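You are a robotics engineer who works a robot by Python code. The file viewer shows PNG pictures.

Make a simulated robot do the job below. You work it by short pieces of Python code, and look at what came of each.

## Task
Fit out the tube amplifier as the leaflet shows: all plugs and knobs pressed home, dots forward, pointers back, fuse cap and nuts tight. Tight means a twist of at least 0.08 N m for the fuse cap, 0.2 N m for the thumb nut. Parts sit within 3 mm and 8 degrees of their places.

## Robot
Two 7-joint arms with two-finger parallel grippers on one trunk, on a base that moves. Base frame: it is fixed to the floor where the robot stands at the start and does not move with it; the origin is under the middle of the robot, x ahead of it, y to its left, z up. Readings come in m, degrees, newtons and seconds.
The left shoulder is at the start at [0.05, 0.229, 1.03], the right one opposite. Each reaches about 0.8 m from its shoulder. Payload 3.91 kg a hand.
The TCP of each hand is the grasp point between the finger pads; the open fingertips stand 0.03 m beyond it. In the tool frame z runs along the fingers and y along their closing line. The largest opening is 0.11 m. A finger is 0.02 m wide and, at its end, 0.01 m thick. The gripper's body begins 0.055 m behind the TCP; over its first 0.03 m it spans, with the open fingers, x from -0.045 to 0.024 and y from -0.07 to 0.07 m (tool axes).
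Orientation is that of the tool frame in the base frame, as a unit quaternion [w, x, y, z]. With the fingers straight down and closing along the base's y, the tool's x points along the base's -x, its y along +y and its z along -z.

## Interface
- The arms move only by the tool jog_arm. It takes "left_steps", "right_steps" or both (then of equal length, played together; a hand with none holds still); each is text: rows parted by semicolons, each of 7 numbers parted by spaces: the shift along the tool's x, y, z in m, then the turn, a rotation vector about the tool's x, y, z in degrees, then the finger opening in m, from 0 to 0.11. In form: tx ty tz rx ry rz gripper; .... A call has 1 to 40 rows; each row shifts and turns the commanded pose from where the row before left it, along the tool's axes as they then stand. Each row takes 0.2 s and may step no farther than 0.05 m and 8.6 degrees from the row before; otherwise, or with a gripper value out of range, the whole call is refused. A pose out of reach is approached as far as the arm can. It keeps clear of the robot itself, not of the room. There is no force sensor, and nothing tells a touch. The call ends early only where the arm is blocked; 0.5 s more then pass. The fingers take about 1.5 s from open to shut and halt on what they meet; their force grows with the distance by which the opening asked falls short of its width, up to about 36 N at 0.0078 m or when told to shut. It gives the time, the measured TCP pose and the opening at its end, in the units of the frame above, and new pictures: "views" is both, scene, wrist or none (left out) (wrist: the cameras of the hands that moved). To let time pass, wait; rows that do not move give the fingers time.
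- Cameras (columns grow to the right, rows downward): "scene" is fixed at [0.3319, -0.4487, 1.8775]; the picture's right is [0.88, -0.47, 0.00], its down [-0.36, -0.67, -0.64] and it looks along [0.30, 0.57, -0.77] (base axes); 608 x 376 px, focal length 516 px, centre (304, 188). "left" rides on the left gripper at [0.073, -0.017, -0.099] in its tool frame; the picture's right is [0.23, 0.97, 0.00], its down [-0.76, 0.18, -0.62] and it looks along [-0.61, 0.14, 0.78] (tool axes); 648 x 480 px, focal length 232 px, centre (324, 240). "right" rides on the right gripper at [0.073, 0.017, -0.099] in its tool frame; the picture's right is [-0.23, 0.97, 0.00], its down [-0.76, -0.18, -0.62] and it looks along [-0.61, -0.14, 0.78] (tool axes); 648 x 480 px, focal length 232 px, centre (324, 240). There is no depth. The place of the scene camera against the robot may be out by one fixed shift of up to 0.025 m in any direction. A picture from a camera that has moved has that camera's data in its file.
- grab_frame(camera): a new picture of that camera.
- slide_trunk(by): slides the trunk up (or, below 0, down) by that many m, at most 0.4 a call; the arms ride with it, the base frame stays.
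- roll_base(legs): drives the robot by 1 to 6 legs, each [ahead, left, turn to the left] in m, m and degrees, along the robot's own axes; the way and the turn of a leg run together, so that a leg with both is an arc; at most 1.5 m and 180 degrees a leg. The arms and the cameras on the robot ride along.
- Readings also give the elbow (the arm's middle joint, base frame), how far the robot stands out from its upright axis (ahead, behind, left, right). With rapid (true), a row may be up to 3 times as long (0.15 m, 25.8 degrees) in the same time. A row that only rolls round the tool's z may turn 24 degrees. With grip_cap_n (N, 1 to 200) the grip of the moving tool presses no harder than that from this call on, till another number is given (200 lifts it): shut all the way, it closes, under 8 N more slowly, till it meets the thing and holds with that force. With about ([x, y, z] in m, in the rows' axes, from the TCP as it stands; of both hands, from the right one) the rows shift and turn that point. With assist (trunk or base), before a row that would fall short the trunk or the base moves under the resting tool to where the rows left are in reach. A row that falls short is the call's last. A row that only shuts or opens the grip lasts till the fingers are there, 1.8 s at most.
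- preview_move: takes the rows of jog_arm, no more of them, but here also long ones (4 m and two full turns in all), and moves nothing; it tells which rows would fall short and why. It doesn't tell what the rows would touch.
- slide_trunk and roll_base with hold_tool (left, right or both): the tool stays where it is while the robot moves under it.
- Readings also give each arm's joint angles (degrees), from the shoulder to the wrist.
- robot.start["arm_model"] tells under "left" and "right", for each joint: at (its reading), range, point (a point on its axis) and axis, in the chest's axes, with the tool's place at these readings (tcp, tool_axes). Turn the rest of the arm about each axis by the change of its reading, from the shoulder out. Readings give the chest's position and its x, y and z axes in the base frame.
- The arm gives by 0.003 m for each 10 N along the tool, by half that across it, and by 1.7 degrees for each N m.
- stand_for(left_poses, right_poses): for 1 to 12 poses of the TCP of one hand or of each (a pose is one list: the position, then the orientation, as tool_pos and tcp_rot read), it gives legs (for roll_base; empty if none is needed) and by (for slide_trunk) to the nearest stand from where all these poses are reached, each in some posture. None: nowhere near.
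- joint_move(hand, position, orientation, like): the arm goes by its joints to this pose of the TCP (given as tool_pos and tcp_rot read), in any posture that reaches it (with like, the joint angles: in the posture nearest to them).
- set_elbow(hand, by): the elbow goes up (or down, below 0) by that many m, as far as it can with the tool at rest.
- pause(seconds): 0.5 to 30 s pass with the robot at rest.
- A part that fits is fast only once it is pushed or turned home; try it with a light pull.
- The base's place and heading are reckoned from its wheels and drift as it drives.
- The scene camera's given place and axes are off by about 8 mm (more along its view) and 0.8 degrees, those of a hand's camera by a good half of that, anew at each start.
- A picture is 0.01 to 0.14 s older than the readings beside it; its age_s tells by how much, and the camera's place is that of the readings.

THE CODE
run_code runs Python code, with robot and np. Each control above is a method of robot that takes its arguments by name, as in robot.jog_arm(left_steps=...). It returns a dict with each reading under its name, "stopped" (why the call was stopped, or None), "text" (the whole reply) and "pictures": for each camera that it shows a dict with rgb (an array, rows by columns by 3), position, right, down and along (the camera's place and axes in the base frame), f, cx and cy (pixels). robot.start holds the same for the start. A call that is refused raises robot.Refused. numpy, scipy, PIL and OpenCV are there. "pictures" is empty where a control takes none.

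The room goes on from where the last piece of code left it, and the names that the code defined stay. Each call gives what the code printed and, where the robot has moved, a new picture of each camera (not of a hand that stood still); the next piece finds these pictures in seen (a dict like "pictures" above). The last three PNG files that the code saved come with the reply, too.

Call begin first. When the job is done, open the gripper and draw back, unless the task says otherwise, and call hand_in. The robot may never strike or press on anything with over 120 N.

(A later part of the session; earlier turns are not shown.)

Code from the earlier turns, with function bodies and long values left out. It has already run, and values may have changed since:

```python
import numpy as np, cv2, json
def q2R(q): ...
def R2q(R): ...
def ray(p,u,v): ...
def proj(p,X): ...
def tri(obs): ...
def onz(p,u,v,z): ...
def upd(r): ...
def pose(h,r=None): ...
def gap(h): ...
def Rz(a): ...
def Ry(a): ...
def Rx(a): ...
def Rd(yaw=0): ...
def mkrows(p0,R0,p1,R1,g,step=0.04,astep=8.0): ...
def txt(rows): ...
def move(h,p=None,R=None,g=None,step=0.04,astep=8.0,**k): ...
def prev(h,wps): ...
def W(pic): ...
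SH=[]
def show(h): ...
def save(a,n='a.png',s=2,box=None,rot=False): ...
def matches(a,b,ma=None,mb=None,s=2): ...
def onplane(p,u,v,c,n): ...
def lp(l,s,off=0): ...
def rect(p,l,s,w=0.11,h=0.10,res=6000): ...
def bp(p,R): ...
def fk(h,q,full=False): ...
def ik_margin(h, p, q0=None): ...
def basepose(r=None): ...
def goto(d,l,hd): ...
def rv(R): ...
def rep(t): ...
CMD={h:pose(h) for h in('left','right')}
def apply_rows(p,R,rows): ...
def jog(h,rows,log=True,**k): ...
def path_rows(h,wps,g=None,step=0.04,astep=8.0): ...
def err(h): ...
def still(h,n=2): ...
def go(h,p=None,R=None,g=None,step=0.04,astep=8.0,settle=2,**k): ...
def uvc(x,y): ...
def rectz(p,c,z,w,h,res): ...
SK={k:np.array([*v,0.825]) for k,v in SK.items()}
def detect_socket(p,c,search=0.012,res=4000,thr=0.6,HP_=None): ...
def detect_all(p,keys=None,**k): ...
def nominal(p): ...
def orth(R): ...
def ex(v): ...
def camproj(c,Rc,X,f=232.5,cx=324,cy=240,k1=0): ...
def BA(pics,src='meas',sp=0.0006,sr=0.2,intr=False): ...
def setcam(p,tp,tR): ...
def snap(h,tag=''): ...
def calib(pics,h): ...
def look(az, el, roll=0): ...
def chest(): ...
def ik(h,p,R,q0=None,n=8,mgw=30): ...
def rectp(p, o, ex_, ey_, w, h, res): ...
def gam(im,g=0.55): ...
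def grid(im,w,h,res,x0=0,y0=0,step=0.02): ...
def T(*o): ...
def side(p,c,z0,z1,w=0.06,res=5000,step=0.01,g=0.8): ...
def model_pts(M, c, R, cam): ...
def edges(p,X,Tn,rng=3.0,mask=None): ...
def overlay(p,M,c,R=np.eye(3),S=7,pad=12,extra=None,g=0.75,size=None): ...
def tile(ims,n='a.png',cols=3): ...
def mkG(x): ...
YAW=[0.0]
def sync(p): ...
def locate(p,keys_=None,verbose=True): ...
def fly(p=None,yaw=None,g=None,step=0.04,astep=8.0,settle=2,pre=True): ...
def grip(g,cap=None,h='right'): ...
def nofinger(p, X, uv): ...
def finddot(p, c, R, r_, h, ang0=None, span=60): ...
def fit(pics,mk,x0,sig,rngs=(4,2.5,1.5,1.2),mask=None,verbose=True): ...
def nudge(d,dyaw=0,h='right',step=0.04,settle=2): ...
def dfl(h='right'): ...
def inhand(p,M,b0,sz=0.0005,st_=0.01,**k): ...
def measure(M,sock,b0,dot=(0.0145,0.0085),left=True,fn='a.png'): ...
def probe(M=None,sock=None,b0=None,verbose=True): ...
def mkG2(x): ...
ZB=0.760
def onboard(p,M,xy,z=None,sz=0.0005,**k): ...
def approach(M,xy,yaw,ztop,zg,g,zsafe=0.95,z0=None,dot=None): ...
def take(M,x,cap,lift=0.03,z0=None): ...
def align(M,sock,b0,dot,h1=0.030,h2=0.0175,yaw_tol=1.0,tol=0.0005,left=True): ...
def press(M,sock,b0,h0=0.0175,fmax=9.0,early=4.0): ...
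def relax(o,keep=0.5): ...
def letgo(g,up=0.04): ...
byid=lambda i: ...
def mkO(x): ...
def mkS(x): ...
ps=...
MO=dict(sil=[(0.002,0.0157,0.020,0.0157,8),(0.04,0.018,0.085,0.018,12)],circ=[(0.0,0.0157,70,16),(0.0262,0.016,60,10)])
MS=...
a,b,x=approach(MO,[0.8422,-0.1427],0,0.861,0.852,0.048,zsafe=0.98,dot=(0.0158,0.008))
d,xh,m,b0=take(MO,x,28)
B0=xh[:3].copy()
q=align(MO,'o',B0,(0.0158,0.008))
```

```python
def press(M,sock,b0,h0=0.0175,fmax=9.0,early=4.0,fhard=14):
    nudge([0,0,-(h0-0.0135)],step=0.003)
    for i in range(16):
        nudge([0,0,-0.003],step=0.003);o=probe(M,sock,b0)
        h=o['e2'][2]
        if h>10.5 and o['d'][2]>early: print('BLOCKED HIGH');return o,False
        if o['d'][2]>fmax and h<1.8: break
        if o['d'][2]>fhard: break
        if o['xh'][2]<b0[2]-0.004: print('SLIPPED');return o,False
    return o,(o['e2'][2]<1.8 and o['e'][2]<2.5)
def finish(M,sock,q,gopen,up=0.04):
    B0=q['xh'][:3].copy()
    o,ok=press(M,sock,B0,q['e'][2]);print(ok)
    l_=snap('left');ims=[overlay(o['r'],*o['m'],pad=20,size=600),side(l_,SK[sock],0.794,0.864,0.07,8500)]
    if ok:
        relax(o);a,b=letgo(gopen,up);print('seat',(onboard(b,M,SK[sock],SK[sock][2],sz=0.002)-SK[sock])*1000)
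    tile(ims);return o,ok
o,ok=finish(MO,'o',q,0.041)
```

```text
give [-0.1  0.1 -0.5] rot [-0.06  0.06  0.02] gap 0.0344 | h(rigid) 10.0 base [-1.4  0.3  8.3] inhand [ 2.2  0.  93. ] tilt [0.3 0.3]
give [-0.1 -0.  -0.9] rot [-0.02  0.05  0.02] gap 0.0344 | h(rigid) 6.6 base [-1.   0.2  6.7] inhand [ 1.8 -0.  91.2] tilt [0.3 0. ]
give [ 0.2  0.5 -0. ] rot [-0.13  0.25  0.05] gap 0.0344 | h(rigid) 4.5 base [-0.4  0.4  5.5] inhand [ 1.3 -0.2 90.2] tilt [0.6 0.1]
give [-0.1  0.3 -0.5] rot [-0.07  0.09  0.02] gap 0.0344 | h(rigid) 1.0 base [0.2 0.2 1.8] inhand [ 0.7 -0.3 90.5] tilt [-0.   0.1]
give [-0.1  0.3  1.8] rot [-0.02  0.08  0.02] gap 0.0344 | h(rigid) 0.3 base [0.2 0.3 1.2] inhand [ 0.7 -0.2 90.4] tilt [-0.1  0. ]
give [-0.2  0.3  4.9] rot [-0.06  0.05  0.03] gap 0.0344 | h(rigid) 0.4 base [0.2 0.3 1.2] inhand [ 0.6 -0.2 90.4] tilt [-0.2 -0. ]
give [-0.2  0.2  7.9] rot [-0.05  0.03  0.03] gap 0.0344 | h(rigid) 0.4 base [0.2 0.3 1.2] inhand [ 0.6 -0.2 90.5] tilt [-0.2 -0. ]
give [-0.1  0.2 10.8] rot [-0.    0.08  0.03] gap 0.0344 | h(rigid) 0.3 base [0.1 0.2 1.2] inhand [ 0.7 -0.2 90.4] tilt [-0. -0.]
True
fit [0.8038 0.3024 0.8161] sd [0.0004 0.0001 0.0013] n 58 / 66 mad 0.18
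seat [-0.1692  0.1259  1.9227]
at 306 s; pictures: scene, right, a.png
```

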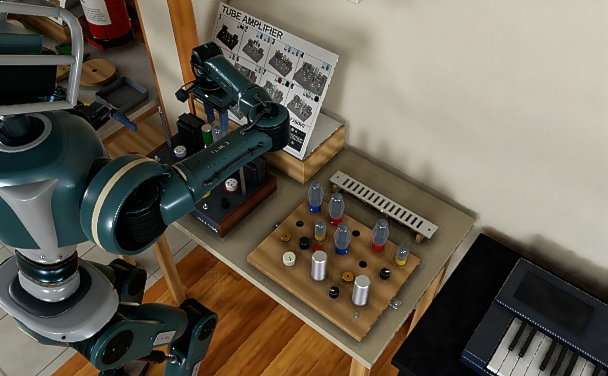

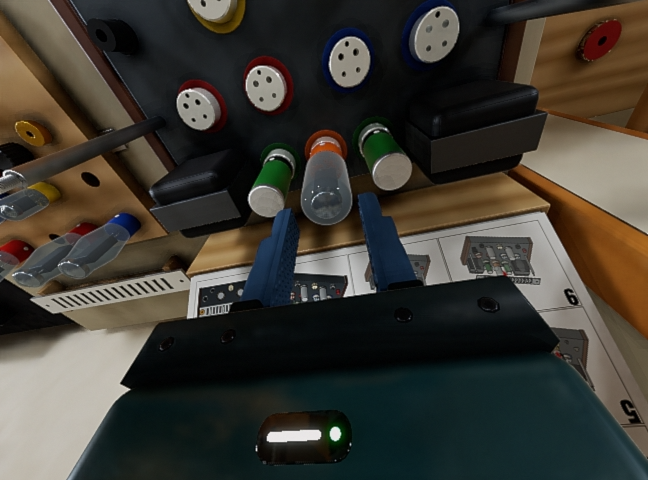

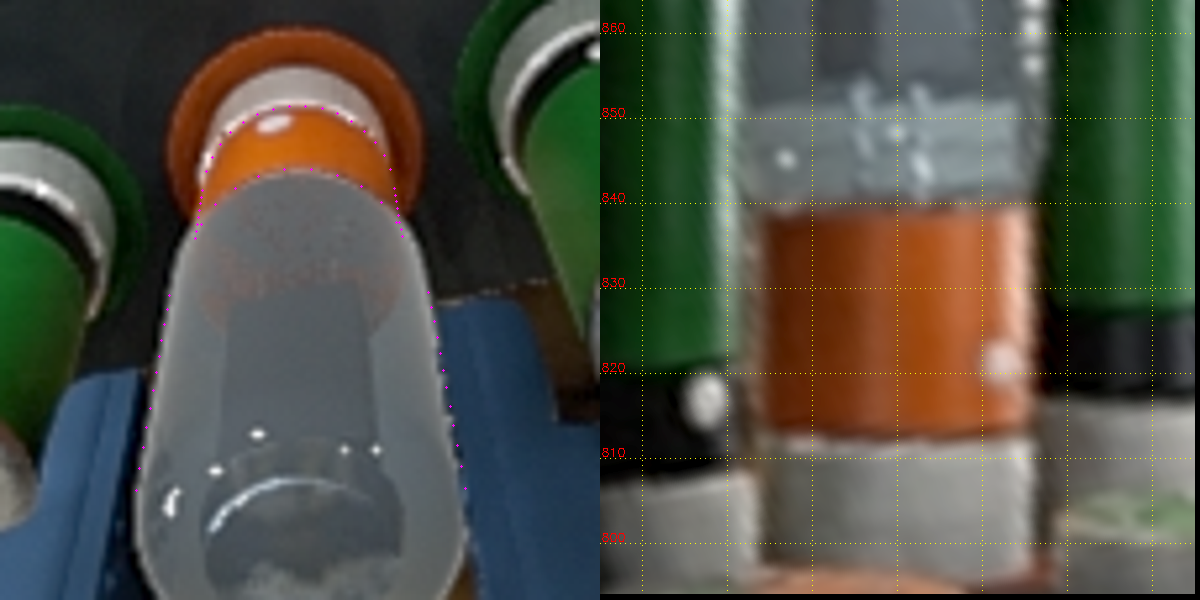

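```python
B0=q['xh'][:3].copy()
t=SK['o']-CMD['right'][1]@B0
fly([t[0],t[1],t[2]+0.001],step=0.015);a=snap('right');locate(a);sync(a)
print(grip(0,28));o=probe(MO,'o',B0)
for i in range(2):
    nudge([0,0,0.0012]);o=probe(MO,'o',B0)
nudge([0,0,-0.0024-0.005],step=0.003);o=probe(MO,'o',B0)
relax(o);a,b=letgo(0.041)
```

```text
locate ['b1', 'b2', 'r1', 'r2'] d [-0.92  0.18  0.49] [-0.03  0.01 -0.03] rms 0.07
0.0343
give [-0.1 -0.9 -0.1] rot [-0.1  -0.01 -0.05] gap 0.0343 | h(rigid) 0.5 base [-0.1  0.   1.8] inhand [ 1.  -0.1 90. ] tilt [-0.1  0.1]
give [-0.1 -1.  -1.3] rot [-0.09 -0.01 -0.04] gap 0.0343 | h(rigid) 0.5 base [-0.2  0.   1.9] inhand [ 1.  -0.1 89.9] tilt [-0.1  0.1]
give [-0.1 -1.  -2.5] rot [-0.1  -0.01 -0.04] gap 0.0343 | h(rigid) 0.5 base [-0.1 -0.   1.7] inhand [ 1.  -0.1 90.1] tilt [-0.1  0.1]
give [-0.2 -1.   4.9] rot [-0.06 -0.08 -0.05] gap 0.0343 | h(rigid) 0.6 base [-0.1  0.   1.8] inhand [ 1.  -0.1 90. ] tilt [-0.2  0.1]
at 315 s; pictures: scene
```

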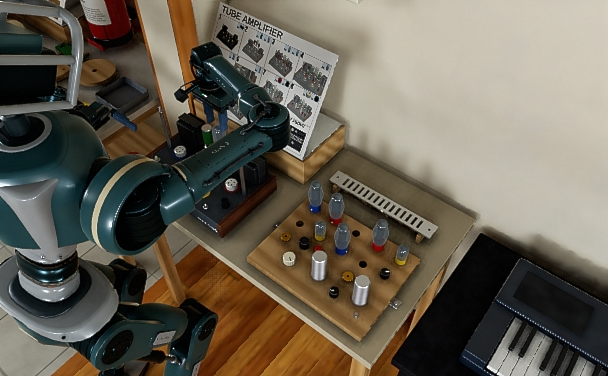

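```python
l_=snap('left')
save(grid(gam(rectp(l_,[0.76,0.45,0.87],[-1,0,0],[0,0,-1],0.2,0.2,3500)),0.2,0.2,3500,-0.76,-0.87,0.01),'b.png',1)
fly([0.79,0.30,1.04]);fly([0.80,0.05,1.04],-40)
a,b,x=approach(MS,[0.842,-0.2109],-40,0.867,0.838,0.052,zsafe=0.98,dot=(0.0156,0.0075,90,40))
tile([overlay(a,MS,x,pad=30,size=600),overlay(b,MS,x,pad=30,size=600)]);show('right')
```

```text
fit [ 0.8408 -0.2108  0.7601] sd [0.0002 0.0002 0.0005] n 73 / 78 mad 0.21
fit [ 0.842  -0.2109  0.76  ] sd [0.0001 0.0002 0.0004] n 75 / 78 mad 0.19
offset [ 0.37 -1.05] z 0.8388899170973456
fit [ 0.8414 -0.2114  0.7601] sd [0.0001 0.0002 0.0004] n 74 / 78 mad 0.19
offset [-0.29 -0.13] z 0.8394328268847966
dot (np.float64(91.0001294079586), np.float64(0.007253689205219445), np.float64(105.0))
right [ 0.8432 -0.2111  0.8395] z [ 0.001   0.0017 -1.    ] x [-0.7616  0.648   0.0003] gap 0.0525 J [74.2, 70.8, -89.4, 66.8, -89.1, 74.7, -135.9]
at 323 s; pictures: scene, right, b.png, a.png
```

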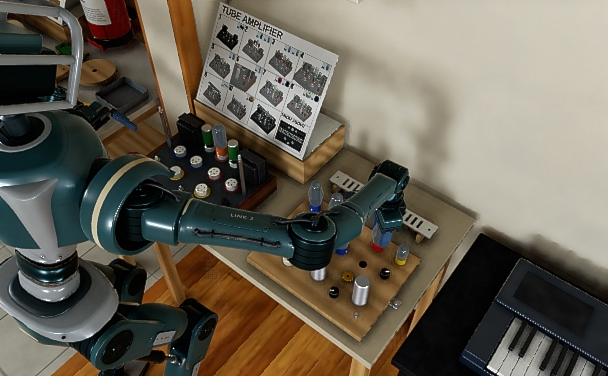

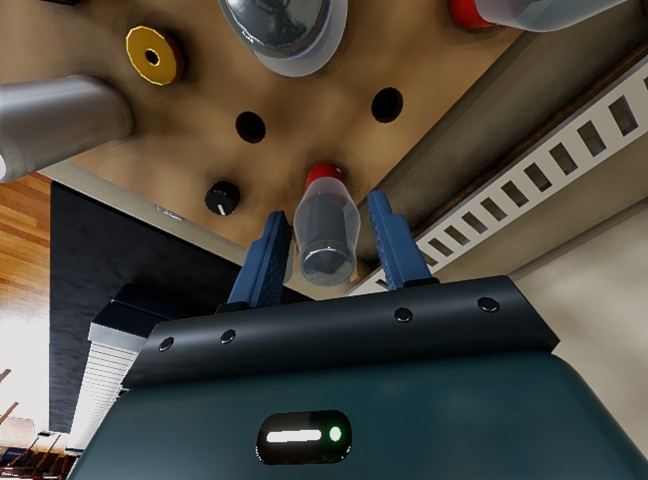

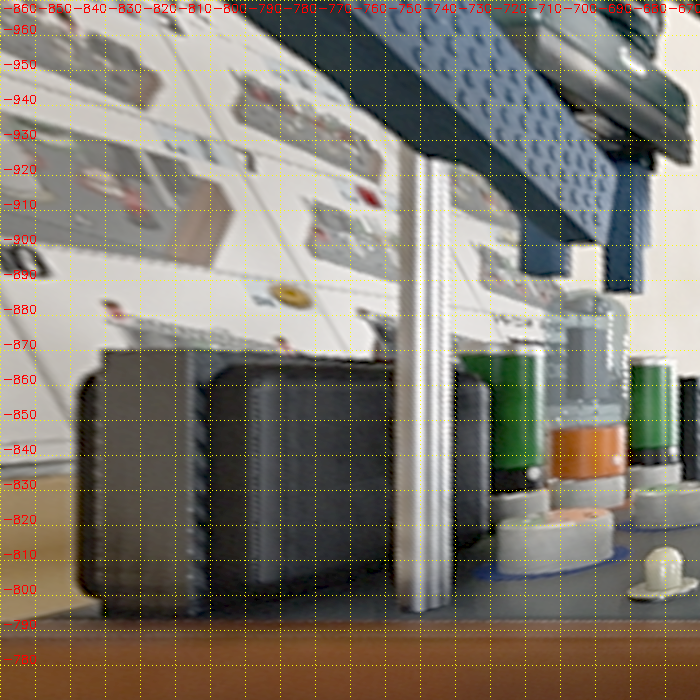

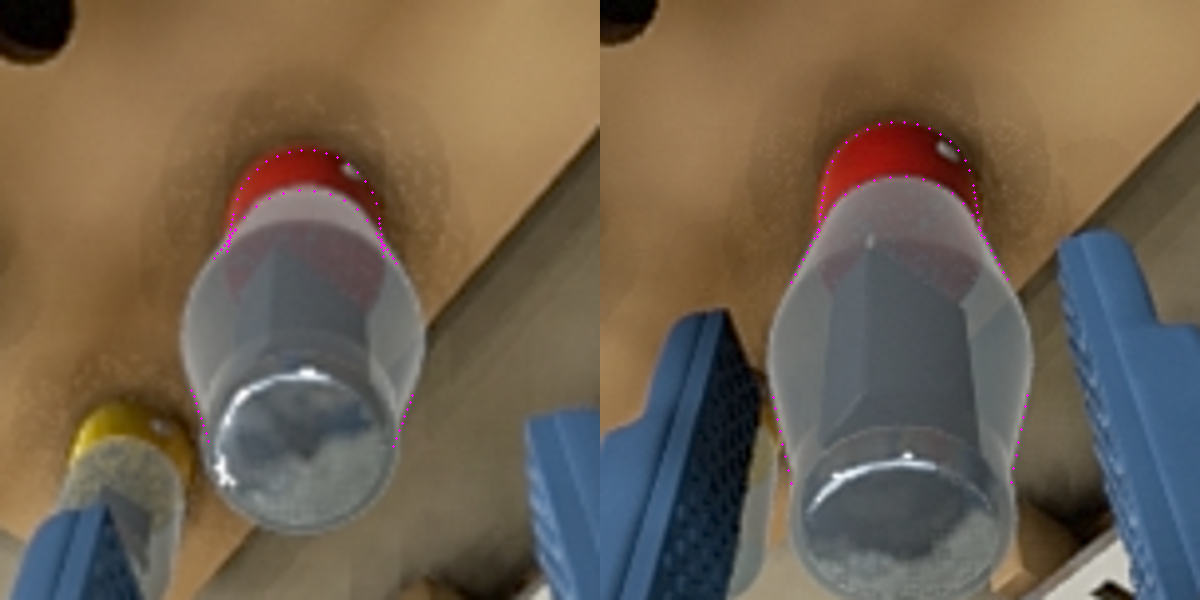

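```python
d,xh,m,b0=take(MS,x,28)
B0=xh[:3].copy()
if gap('right')<0.03: raise RuntimeError('no grip')
fly([0.842,-0.211,0.99]);fly([0.76,0.03,1.065],10);fly([0.735,0.22,1.065],50);fly([0.735,0.2004,0.99])
e=snap('right');xh,m2=inhand(e,MS,B0)
tile([overlay(d,*m,pad=30,size=600),overlay(e,*m2,pad=30,size=600)]);show('right')
```

```text
gap 0.0396 (array([ 1.6,  0.3, -0. ]), array([-0.29,  0.34,  0.24]))
fit [ 0.8419 -0.2104  0.7599] sd [0.0001 0.0002 0.0004] n 74 / 78 mad 0.19
inhand [ 0.0249  0.3799 79.249 ]
(array([-0.1,  0.1,  0.4]), array([-0.29,  0.34,  0.24]))
(array([-1.6, -0.2,  0.3]), array([-0.25,  0.19, -0.  ])) 0.0396
fit [ 0.0002  0.0003  0.0792 -0.0047  0.0053] sd [0.0002 0.0002 0.0004 0.0035 0.0059] n 74 / 78 mad 0.19
fit [ 0.0003  0.0004  0.0791 -0.0056  0.0043] sd [0.0002 0.0002 0.0004 0.0036 0.0059] n 76 / 78 mad 0.20
right [0.7344 0.2027 0.9896] z [-0.0068  0.0025 -1.    ] x [-0.6414 -0.7672  0.0024] gap 0.0396 J [90.2, 40.0, -83.1, 113.0, -86.7, 96.4, -148.9]
at 334 s; pictures: scene, right, a.png
```

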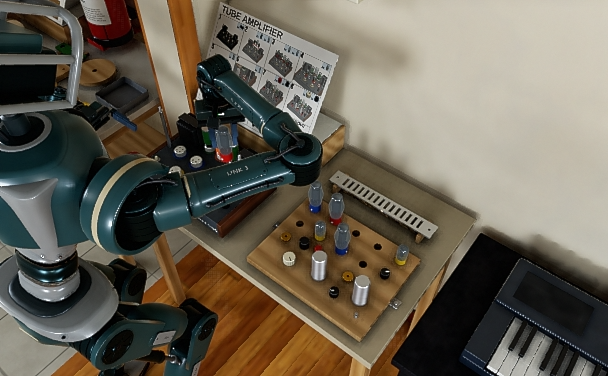

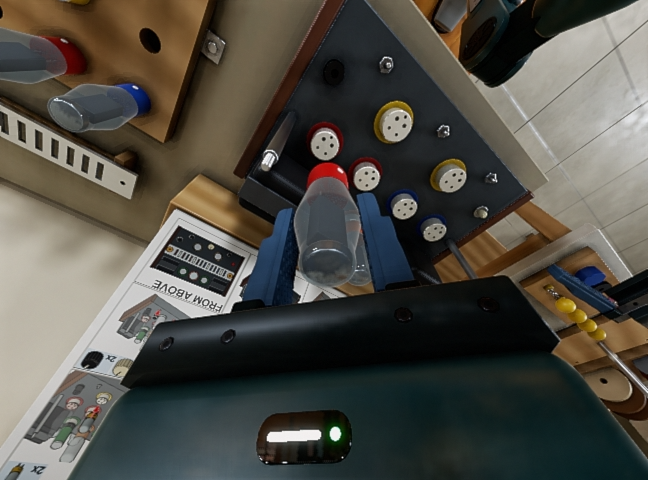

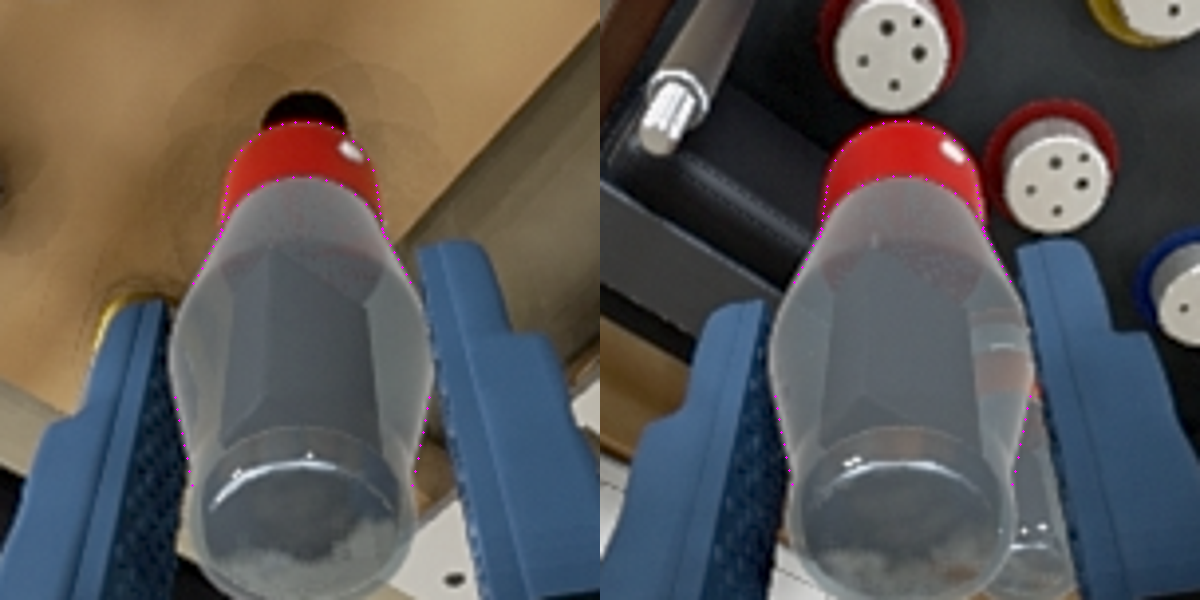

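```python
def align(M,sock,b0,dot,h1=0.030,h2=0.0175,yaw_tol=0.8,tol=0.0005,left=True):
    s=SK[sock];a=snap('right');locate(a,verbose=False);sync(a)
    t=s-Rd(YAW[0])@np.array(b0)
    fly([t[0],t[1],t[2]+h1],step=0.02)
    q=measure(M,sock,b0,dot,left=False)
    for it in range(4):
        dy=-q['ye'] if abs(q['ye'])>yaw_tol else 0
        if abs(dy)>12: raise RuntimeError('yaw far off')
        R=CMD['right'][1];yaw_now=np.degrees(np.arctan2(-R[1,0],-R[0,0]));yaw_now=YAW[0]+(yaw_now-YAW[0]+180)%360-180
        YAW[0]=yaw_now+dy;Rn=Rd(YAW[0])
        go('right',s+[0,0,h2]-Rn@q['xh'][:3],Rn,step=0.01)
        q=measure(M,sock,b0,dot,left=left)
        if np.linalg.norm(q['e'][:2])<tol and abs(q['ye'])<=yaw_tol*1.3: break
    return q
q=align(MS,'r1',B0,(0.0156,0.0075,-50,30))
```

```text
locate ['b1', 'b2', 'yL', 'yR'] d [-0.4  -0.53 -0.14] [-0.03 -0.01  0.01] rms 0.04
fit [-0.0001  0.0003  0.0791 -0.0027 -0.0056] sd [0.0002 0.0002 0.0004 0.0037 0.006 ] n 76 / 78 mad 0.23
base-socket mm [ 1.81 -1.46 30.63] tilt [-0.4  -0.26] yaw err -1.5 dot h 6.6 con 219
locate ['b1', 'b2', 'yL', 'yR'] d [-0.21  0.07 -0.24] [ 0.05 -0.05  0.05] rms 0.04
fit [-0.0001  0.0003  0.0791 -0.0034 -0.0062] sd [0.0002 0.0002 0.0004 0.0036 0.006 ] n 76 / 78 mad 0.20
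base-socket mm [-0.12 -0.57 17.73] tilt [-0.1  -0.19] yaw err -0.1 dot h 6.5 con 204
locate ['b1', 'b2', 'yL', 'yR'] d [-0.17 -0.59  0.39] [ 0.02  0.04 -0.01] rms 0.05
fit [-0.0001  0.0004  0.0791 -0.0042 -0.0055] sd [0.0002 0.0002 0.0004 0.0037 0.0061] n 76 / 78 mad 0.24
base-socket mm [-0.68 -0.17 17.44] tilt [ 0.25 -0.63] yaw err 0.1 dot h 6.7 con 188
locate ['b1', 'b2', 'yL', 'yR'] d [ 0.21 -0.31  0.66] [ 0.03  0.01 -0.05] rms 0.04
fit [-0.0001  0.0003  0.0791 -0.0042 -0.0055] sd [0.0002 0.0002 0.0004 0.0036 0.006 ] n 76 / 78 mad 0.21
base-socket mm [ 0.56  0.15 18.05] tilt [-0.05 -0.25] yaw err 0.1 dot h 6.7 con 195
locate ['b1', 'b2', 'yL', 'yR'] d [ 0.37 -0.05  0.14] [ 0.01  0.   -0.05] rms 0.04
fit [-0.      0.0004  0.0791 -0.0055 -0.0049] sd [0.0002 0.0002 0.0004 0.0036 0.006 ] n 76 / 78 mad 0.21
base-socket mm [-0.81  0.46 17.69] tilt [ 0.06 -0.29] yaw err 0.3 dot h 7.0 con 215
at 338 s; pictures: scene, right, a.png
```

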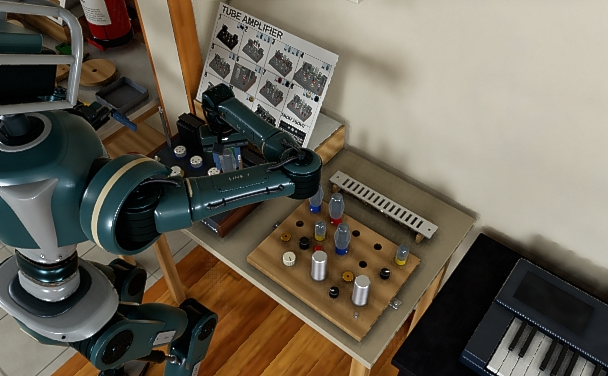

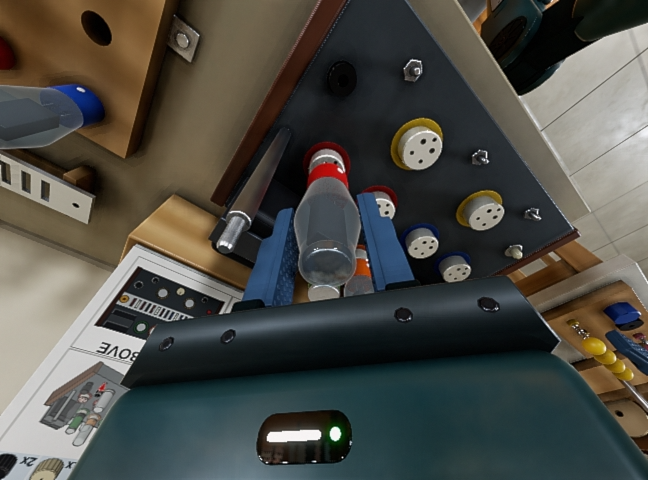

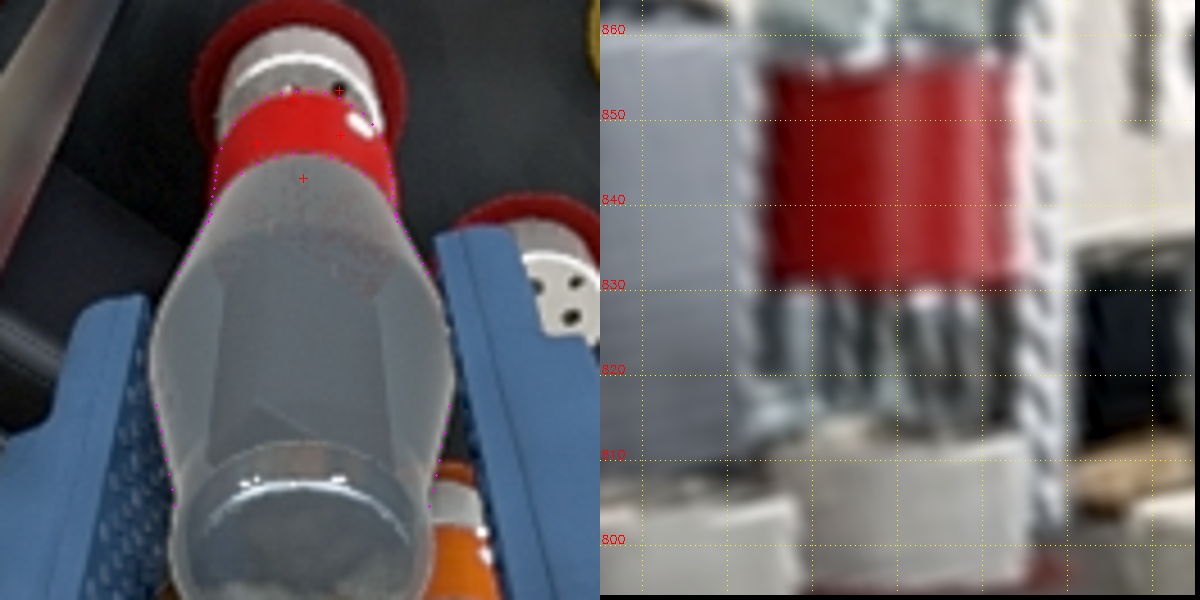

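```python
nudge([0.0005,-0.0003,0])
o,ok=finish(MS,'r1',q,0.046,up=0.065)
```

```text
give [-0.  -0.  -0.7] rot [-0.04 -0.04  0.01] gap 0.0396 | h(rigid) 9.8 base [-0.3 -0.1 10.1] inhand [ 0.1  0.4 78.8] tilt [-0.  -0.2]
give [-0.   0.  -0.5] rot [ 0.02 -0.04 -0.01] gap 0.0396 | h(rigid) 7.0 base [-0.7 -0.1  7.2] inhand [ 0.5  0.5 78.9] tilt [0.4 0.1]
give [ 0.   0.1 -0.3] rot [-0.01 -0.01  0.  ] gap 0.0396 | h(rigid) 4.2 base [-0.5 -0.1  4.4] inhand [ 0.3  0.4 78.9] tilt [0.3 0. ]
give [0.1 0.  0. ] rot [-0.03 -0.   -0.01] gap 0.0396 | h(rigid) 1.5 base [-0.   0.1  1.7] inhand [-0.1  0.3 78.9] tilt [-0.2 -0.3]
give [-0.1 -0.   2. ] rot [-0.08 -0.13 -0.02] gap 0.0396 | h(rigid) 0.5 base [ 0.  -0.   0.6] inhand [-0.2  0.2 78.9] tilt [-0.4 -0.2]
give [-0.1  0.   5. ] rot [-0.11 -0.12 -0.01] gap 0.0396 | h(rigid) 0.5 base [ 0.  -0.   0.7] inhand [-0.1  0.2 78.8] tilt [-0.4 -0.2]
give [-0.3 -0.1  8.1] rot [-0.07 -0.25 -0.03] gap 0.0396 | h(rigid) 0.6 base [ 0.1 -0.1  0.8] inhand [-0.1  0.2 78.9] tilt [-0.5 -0.2]
give [-0.3 -0.1 11.1] rot [ 0.02 -0.32 -0.02] gap 0.0396 | h(rigid) 0.6 base [ 0.1 -0.   0.7] inhand [-0.   0.2 78.9] tilt [-0.6 -0.2]
True
fit [0.7356 0.2002 0.8151] sd [0.0003 0.0002 0.0009] n 71 / 78 mad 0.20
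seat [-0.3112 -0.207   1.0001]
at 349 s; pictures: scene, right, a.png
```

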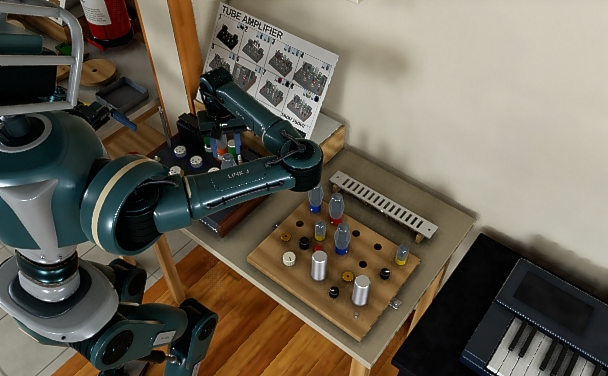

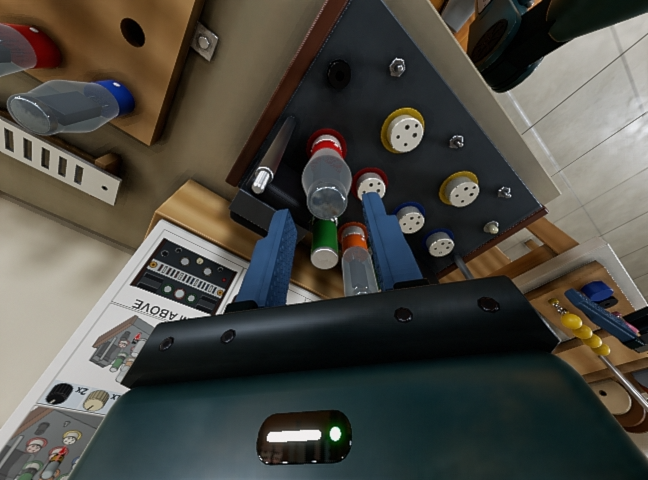

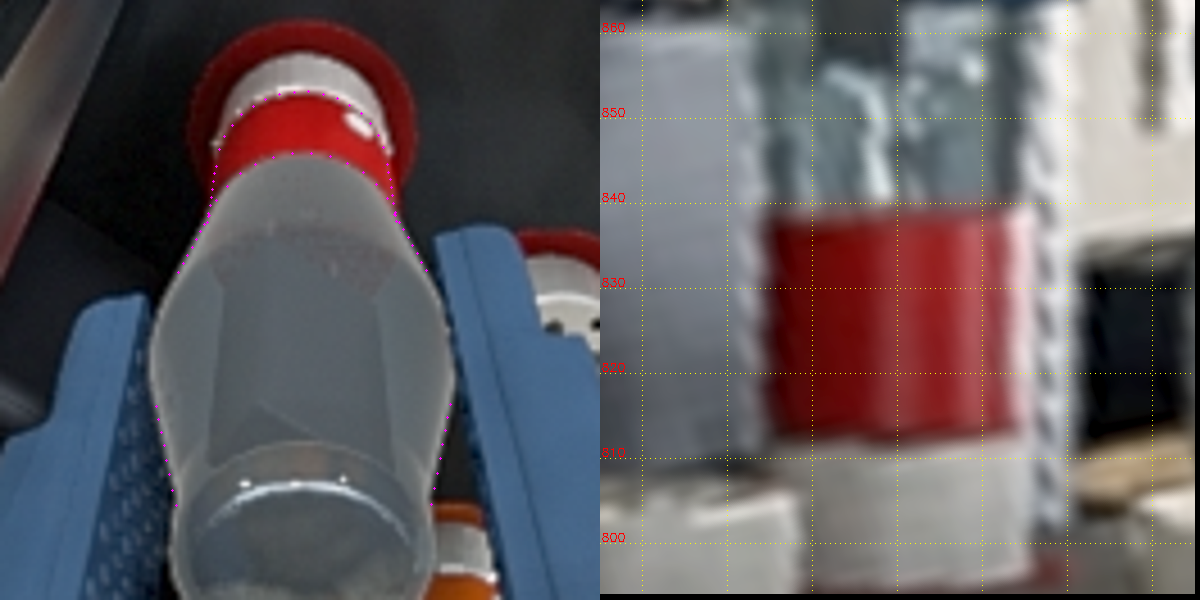

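```python
def align(M,sock,b0,dot,h1=0.030,h2=0.0175,yaw_tol=0.8,tol=0.0006,left=True):
    s=SK[sock];a=snap('right');locate(a,verbose=False);sync(a)
    t=s-Rd(YAW[0])@np.array(b0)
    fly([t[0],t[1],t[2]+h1],step=0.02)
    q=measure(M,sock,b0,dot,left=False)
    for it in range(4):
        dy=-q['ye'] if abs(q['ye'])>yaw_tol else 0
        if abs(dy)>12: raise RuntimeError('yaw far off')
        R=CMD['right'][1];yaw_now=np.degrees(np.arctan2(-R[1,0],-R[0,0]));yaw_now=YAW[0]+(yaw_now-YAW[0]+180)%360-180
        if it==0 or dy:
            YAW[0]=yaw_now+dy;Rn=Rd(YAW[0])
            go('right',s+[0,0,h2]-Rn@q['xh'][:3],Rn,step=0.01)
        else:
            nudge([-0.65*q['e'][0],-0.65*q['e'][1],0])
        q=measure(M,sock,b0,dot,left=left)
        if np.linalg.norm(q['e'][:2])<tol and abs(q['ye'])<=yaw_tol*1.3: break
    q['ok']=np.linalg.norm(q['e'][:2])<0.001 and abs(q['ye'])<2
    return q
def finish(M,sock,q,gopen,up=0.04):
    B0=q['xh'][:3].copy()
    nudge([-0.5*q['e'][0],-0.5*q['e'][1],0],settle=0)
    o,ok=press(M,sock,B0,q['e'][2]);print(ok)
    l_=snap('left');ims=[overlay(o['r'],*o['m'],pad=20,size=600),side(l_,SK[sock],0.794,0.864,0.07,8500)]
    if ok:
        relax(o,keep=-2.0);print('pull:',end=' ');o2=probe(M,sock,B0)
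        nudge([0,0,-0.007],step=0.004);o3=probe(M,sock,B0);relax(o3)
        if o2['e2'][2]-o['e2'][2]>0.7: print('CAME UP');ok=False
        else:
            a,b=letgo(gopen,up);print('seat',(onboard(b,M,SK[sock],SK[sock][2],sz=0.002)-SK[sock])*1000)
    tile(ims);return o,ok
go('left',[0.585,0.54,0.91])
fly([0.735,0.2,1.04]);fly([0.80,0.03,1.04],-50)
a,b,x=approach(MS,[0.8424,-0.007],-50,0.867,0.838,0.052,zsafe=1.0,dot=(0.0156,0.0075,180,30))
d,xh,m,b0=take(MS,x,28)
B0=xh[:3].copy()
if gap('right')<0.03: raise RuntimeError('no grip')
fly([0.83,-0.007,1.065]);fly([0.735,0.4043,1.065],-50);fly([0.735,0.4043,0.99])
q=align(MS,'b1',B0,(0.0156,0.007,50,25))
```

```text
fit [ 0.8428 -0.0065  0.7601] sd [0.0001 0.0002 0.0005] n 75 / 78 mad 0.19
fit [ 0.8424 -0.0065  0.7599] sd [0.0001 0.0002 0.0004] n 76 / 78 mad 0.18
offset [0.16 0.5 ] z 0.8376522539401039
dot (np.float64(185.9672748841164), np.float64(0.004980334073891214), np.float64(175.0))
gap 0.0396 (array([ 0.2, -0.2,  0. ]), array([-0.24,  0.35,  0.  ]))
fit [ 0.8419 -0.0074  0.7599] sd [0.0001 0.0002 0.0004] n 74 / 78 mad 0.18
inhand [ 0.3988  0.3512 77.6562]
(array([-1.6, -0.7,  1.8]), array([-0.4 ,  0.32,  0.12]))
(array([-1.9, -1.2,  1.5]), array([-0.24,  0.35,  0.12])) 0.0396
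fit [ 0.0006  0.0003  0.0777 -0.0054  0.0051] sd [0.0002 0.0002 0.0004 0.0033 0.0057] n 77 / 78 mad 0.16
locate ['yL', 'yR'] d [-0.2   0.15  0.38] [-0.03  0.01 -0.02] rms 0.04
fit [ 0.0003  0.0006  0.0776 -0.0083 -0.0051] sd [0.0002 0.0002 0.0004 0.0033 0.0058] n 74 / 78 mad 0.17
base-socket mm [ 0.75  2.13 29.2 ] tilt [-0.43 -0.25] yaw err 5.8 dot h 4.6 con 170
locate ['yL', 'yR'] d [ 0.92 -0.05  0.21] [-0.03 -0.01 -0.03] rms 0.06
fit [ 0.0004  0.0004  0.0776 -0.0052 -0.0044] sd [0.0002 0.0002 0.0004 0.0034 0.0057] n 74 / 78 mad 0.17
base-socket mm [ 0.02 -1.36 17.57] tilt [-0.6   0.28] yaw err -2.8 dot h 5.7 con 167
locate ['yL', 'yR'] d [-0.03 -0.42 -0.96] [ 0.03 -0.   -0.  ] rms 0.06
fit [ 0.0003  0.0004  0.0776 -0.0051 -0.0046] sd [0.0002 0.0002 0.0004 0.0032 0.0056] n 74 / 78 mad 0.09
base-socket mm [-0.31  0.03 18.49] tilt [-0.23 -0.15] yaw err 0.6 dot h 5.6 con 171
at 370 s; pictures: scene, right, left, a.png
```

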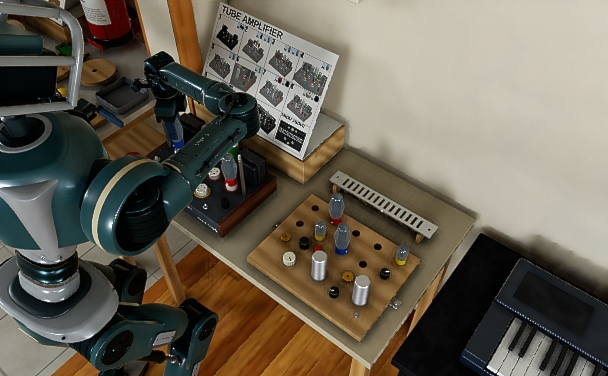

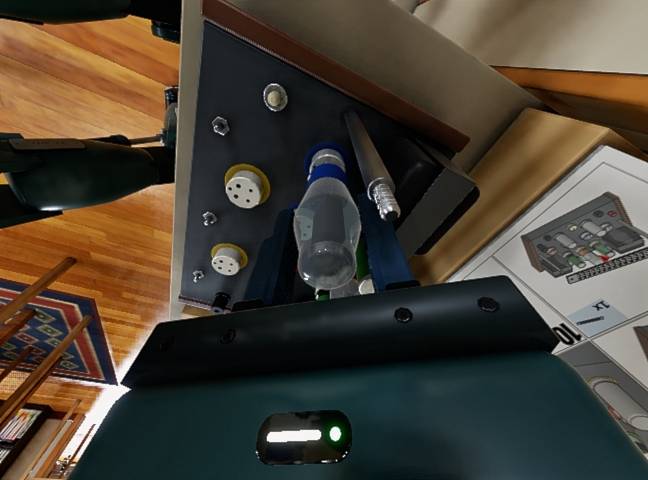

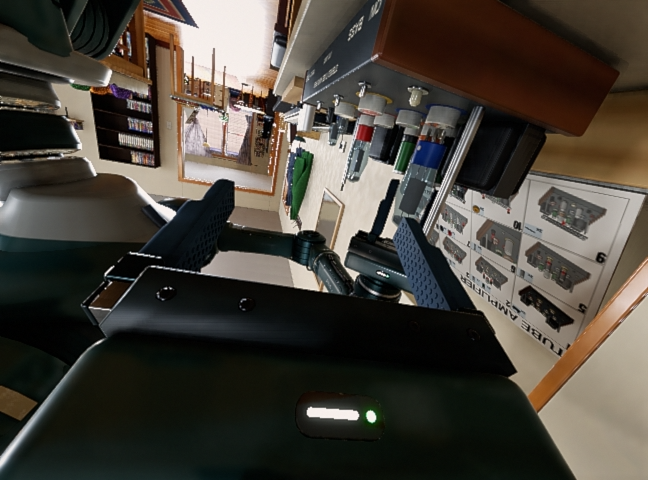

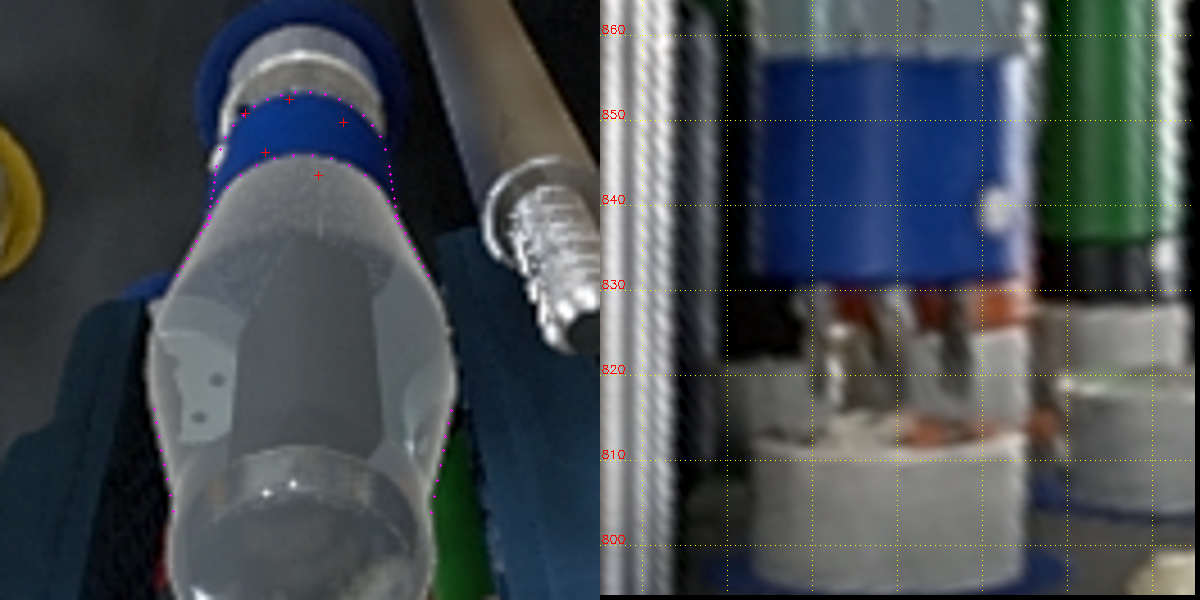

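```python
cB=np.array([0.8424,-0.007,ZB])
for i in (56,83,84):
    p=SH[i];xx=fit([p],lambda x:(MS,x,np.eye(3)),cB,[.001,.001,.0005],mask=nofinger,verbose=False);print(i,finddot(p,xx,np.eye(3),0.0157,0.007,180,40)[:3])
print('pick yaw',np.degrees(np.arctan2(-d['vR'][1,0],-d['vR'][0,0])),'now',np.degrees(np.arctan2(-q['r']['vR'][1,0],-q['r']['vR'][0,0])))
l_=q['l'];MB=dict(sil=MS['sil'][:1],circ=MS['circ'])
xx=fit([l_],lambda x:(MB,x,np.eye(3)),q['m'][1],[.002,.002,.002]);print(finddot(l_,xx,np.eye(3),0.0157,0.007,180,30)[:3])
save(side(l_,xx,xx[2]-0.02,xx[2]+0.03,0.05,14000,step=0),'a.png',1)
```

```text
56 (np.float64(179.0668605054805), np.float64(0.008186835623019596), np.float64(107.0))
83 (np.float64(179.3519310443843), np.float64(0.008708212322585925), np.float64(82.0))
84 (np.float64(178.16626971066097), np.float64(0.007957307082373346), np.float64(104.0))
pick yaw -50.01485070263101 now -53.378365122163736
fit [0.7367 0.4037 0.8314] sd [0.001  0.0014 0.0002] n 40 / 46 mad 0.13
(np.float64(176.02543822181744), np.float64(0.008698680556363449), np.float64(158.5))
at 370 s; pictures: a.png
```

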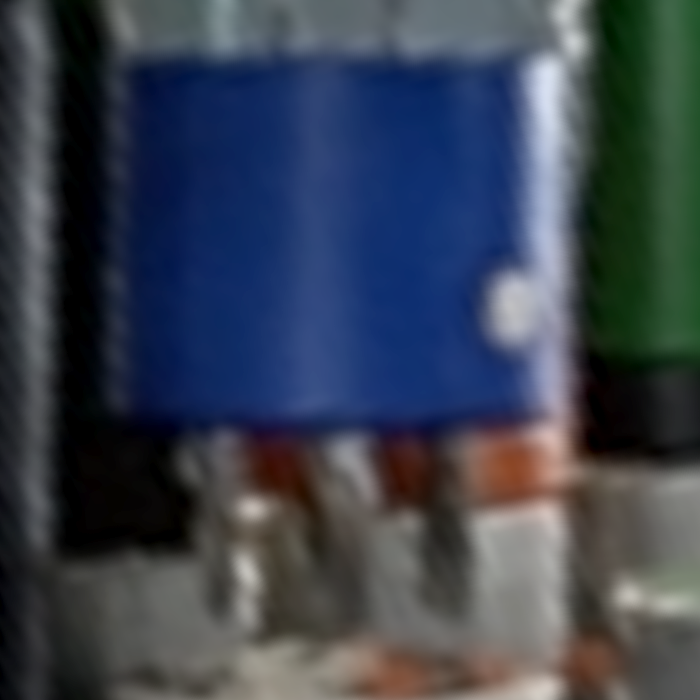

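```python
def recentre(M,sock,b0,dot,n=3,tol=0.0006):
    for it in range(n):
        q=measure(M,sock,b0,dot)
        if np.linalg.norm(q['e'][:2])<tol: break
        nudge([-0.7*q['e'][0],-0.7*q['e'][1],0])
    else: q=measure(M,sock,b0,dot)
    return q
nudge([0.0002,0,0],4.0)
q=recentre(MS,'b1',B0,(0.0156,0.007,50,25))
l_=q['l'];xx=fit([l_],lambda x:(MB,x,np.eye(3)),q['m'][1],[.002,.002,.002]);an=finddot(l_,xx,np.eye(3),0.0157,0.008,180,30)[0];print(an)
if abs(an-180)<2 and np.linalg.norm(q['e'][:2])<0.001:
    o,ok=finish(MS,'b1',q,0.046,up=0.065)
```

```text
locate ['yL', 'yR'] d [-0.09  0.46  0.34] [-0.01  0.    0.09] rms 0.04
fit [ 0.0003  0.0005  0.0776 -0.0067 -0.0046] sd [0.0002 0.0002 0.0004 0.0033 0.0058] n 73 / 78 mad 0.18
base-socket mm [ 0.58 -0.46 17.81] tilt [-0.33 -0.17] yaw err 6.0 dot h 5.3 con 170
locate ['yL', 'yR'] d [-0.05  0.42  0.41] [-0.01  0.    0.06] rms 0.04
fit [ 0.0003  0.0005  0.0776 -0.0065 -0.0051] sd [0.0002 0.0002 0.0004 0.0033 0.0058] n 73 / 78 mad 0.18
base-socket mm [ 0.78 -0.68 17.83] tilt [-0.34 -0.14] yaw err 5.5 dot h 5.4 con 163
locate ['yL', 'yR'] d [-0.65 -0.37 -0.44] [0.05 0.01 0.08] rms 0.05
fit [ 0.0003  0.0005  0.0776 -0.0063 -0.0045] sd [0.0002 0.0002 0.0004 0.0033 0.0058] n 73 / 78 mad 0.17
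base-socket mm [ 0.16  0.25 17.91] tilt [-0.41 -0.21] yaw err 5.0 dot h 5.9 con 185
fit [0.739  0.4046 0.8307] sd [0.0011 0.0013 0.0002] n 42 / 46 mad 0.21
191.91558142637308
at 372 s; pictures: scene, right, a.png
```

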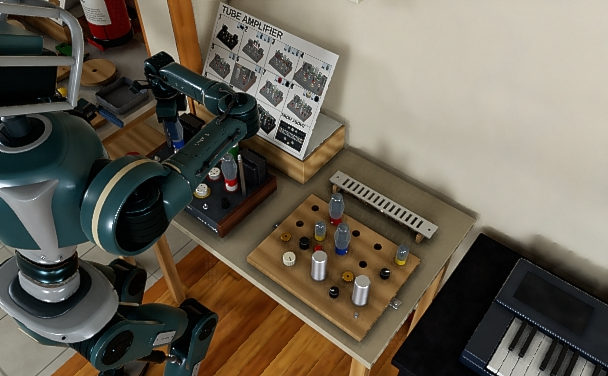

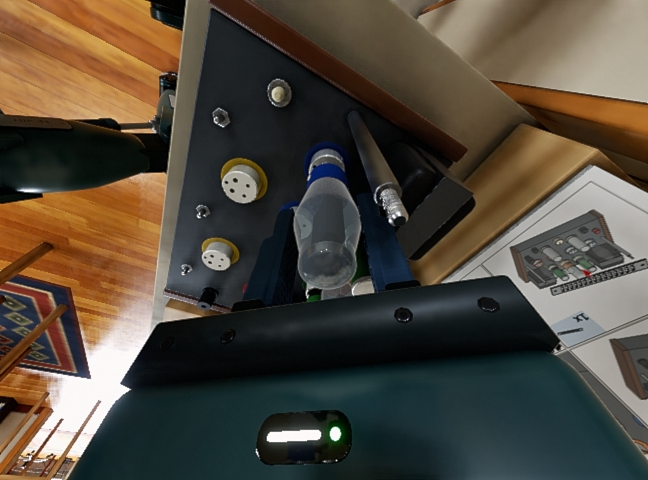

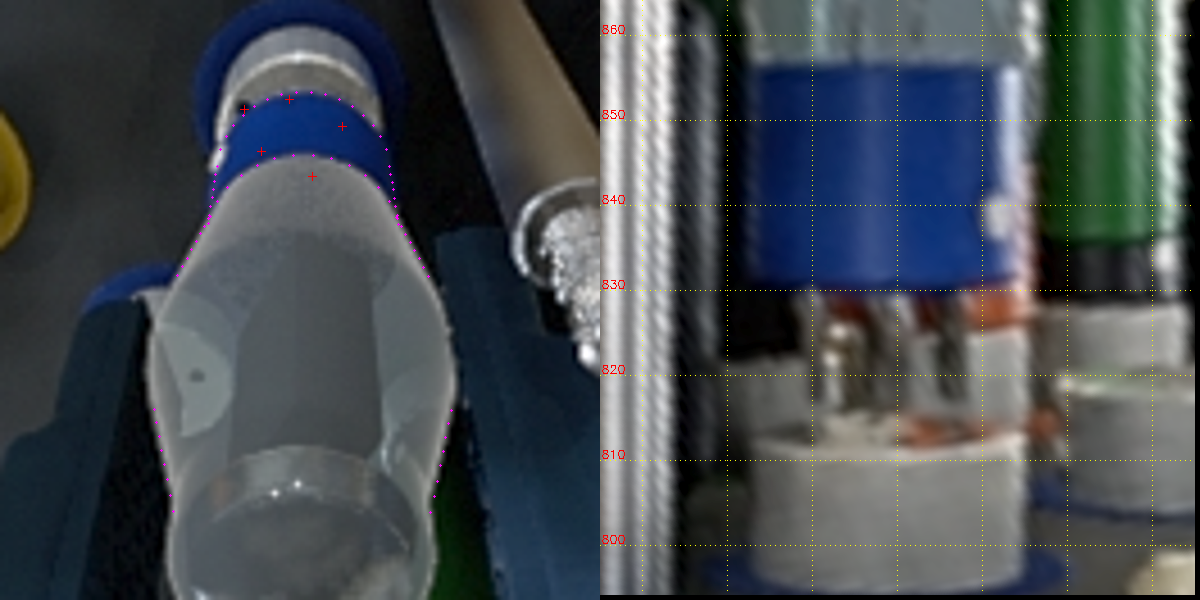

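```python
print('now',np.degrees(np.arctan2(-q['r']['vR'][1,0],-q['r']['vR'][0,0])))
o,ok=finish(MS,'b1',q,0.046,up=0.065)
```

```text
now -49.2750288640603
give [-0.3  0.1 -0.1] rot [0.02 0.05 0.03] gap 0.0396 | h(rigid) 10.4 base [-0.3  0.3 10.5] inhand [ 0.4  0.5 77.4] tilt [-0.3 -0.2]
give [-0.2  0.   0.4] rot [ 0.01  0.   -0.03] gap 0.0396 | h(rigid) 7.9 base [-0.2  0.3  8. ] inhand [ 0.5  0.6 77.5] tilt [-0.3 -0.4]
give [-0.2  0.1 -0.2] rot [-0.03  0.07 -0.02] gap 0.0396 | h(rigid) 4.3 base [-0.3  0.4  4.4] inhand [ 0.5  0.5 77.6] tilt [-0.2 -0.4]
give [-0.2  0.1 -0.5] rot [-0.03  0.09 -0.01] gap 0.0396 | h(rigid) 1.0 base [-0.2  0.1  1.1] inhand [ 0.2  0.5 77.5] tilt [-0.4  0. ]
give [0.3 0.7 2.2] rot [-0.19  0.33  0.04] gap 0.0396 | h(rigid) 0.7 base [0.  0.2 0.8] inhand [-0.1  0.4 77.4] tilt [-0.2  0.4]
give [0.3 0.6 5.1] rot [-0.17  0.33 -0.02] gap 0.0396 | h(rigid) 0.6 base [0.1 0.1 0.7] inhand [-0.1  0.4 77.4] tilt [-0.2  0.3]
give [0.3 0.6 8.1] rot [-0.15  0.33 -0.02] gap 0.0396 | h(rigid) 0.6 base [0.1 0.1 0.7] inhand [-0.1  0.3 77.5] tilt [-0.2  0.4]
give [ 0.1  0.7 11.2] rot [-0.02  0.1  -0.01] gap 0.0396 | h(rigid) 0.7 base [0.1 0.2 1.1] inhand [-0.1  0.2 77.2] tilt [-0.4  0.3]
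True
pull: give [ 0.2  0.5 -2.1] rot [ 0.02  0.13 -0.03] gap 0.0396 | h(rigid) 0.6 base [0.1 0.2 1. ] inhand [-0.1  0.2 77.2] tilt [-0.3  0.3]
give [0.1 0.5 4.8] rot [ 0.05  0.12 -0.02] gap 0.0396 | h(rigid) 0.5 base [0.  0.1 0.8] inhand [-0.1  0.1 77.3] tilt [-0.3  0.3]
fit [0.7362 0.4045 0.8149] sd [0.0002 0.0003 0.001 ] n 71 / 78 mad 0.20
seat [-0.0773  0.268   0.7916]
at 385 s; pictures: scene, right, a.png
```

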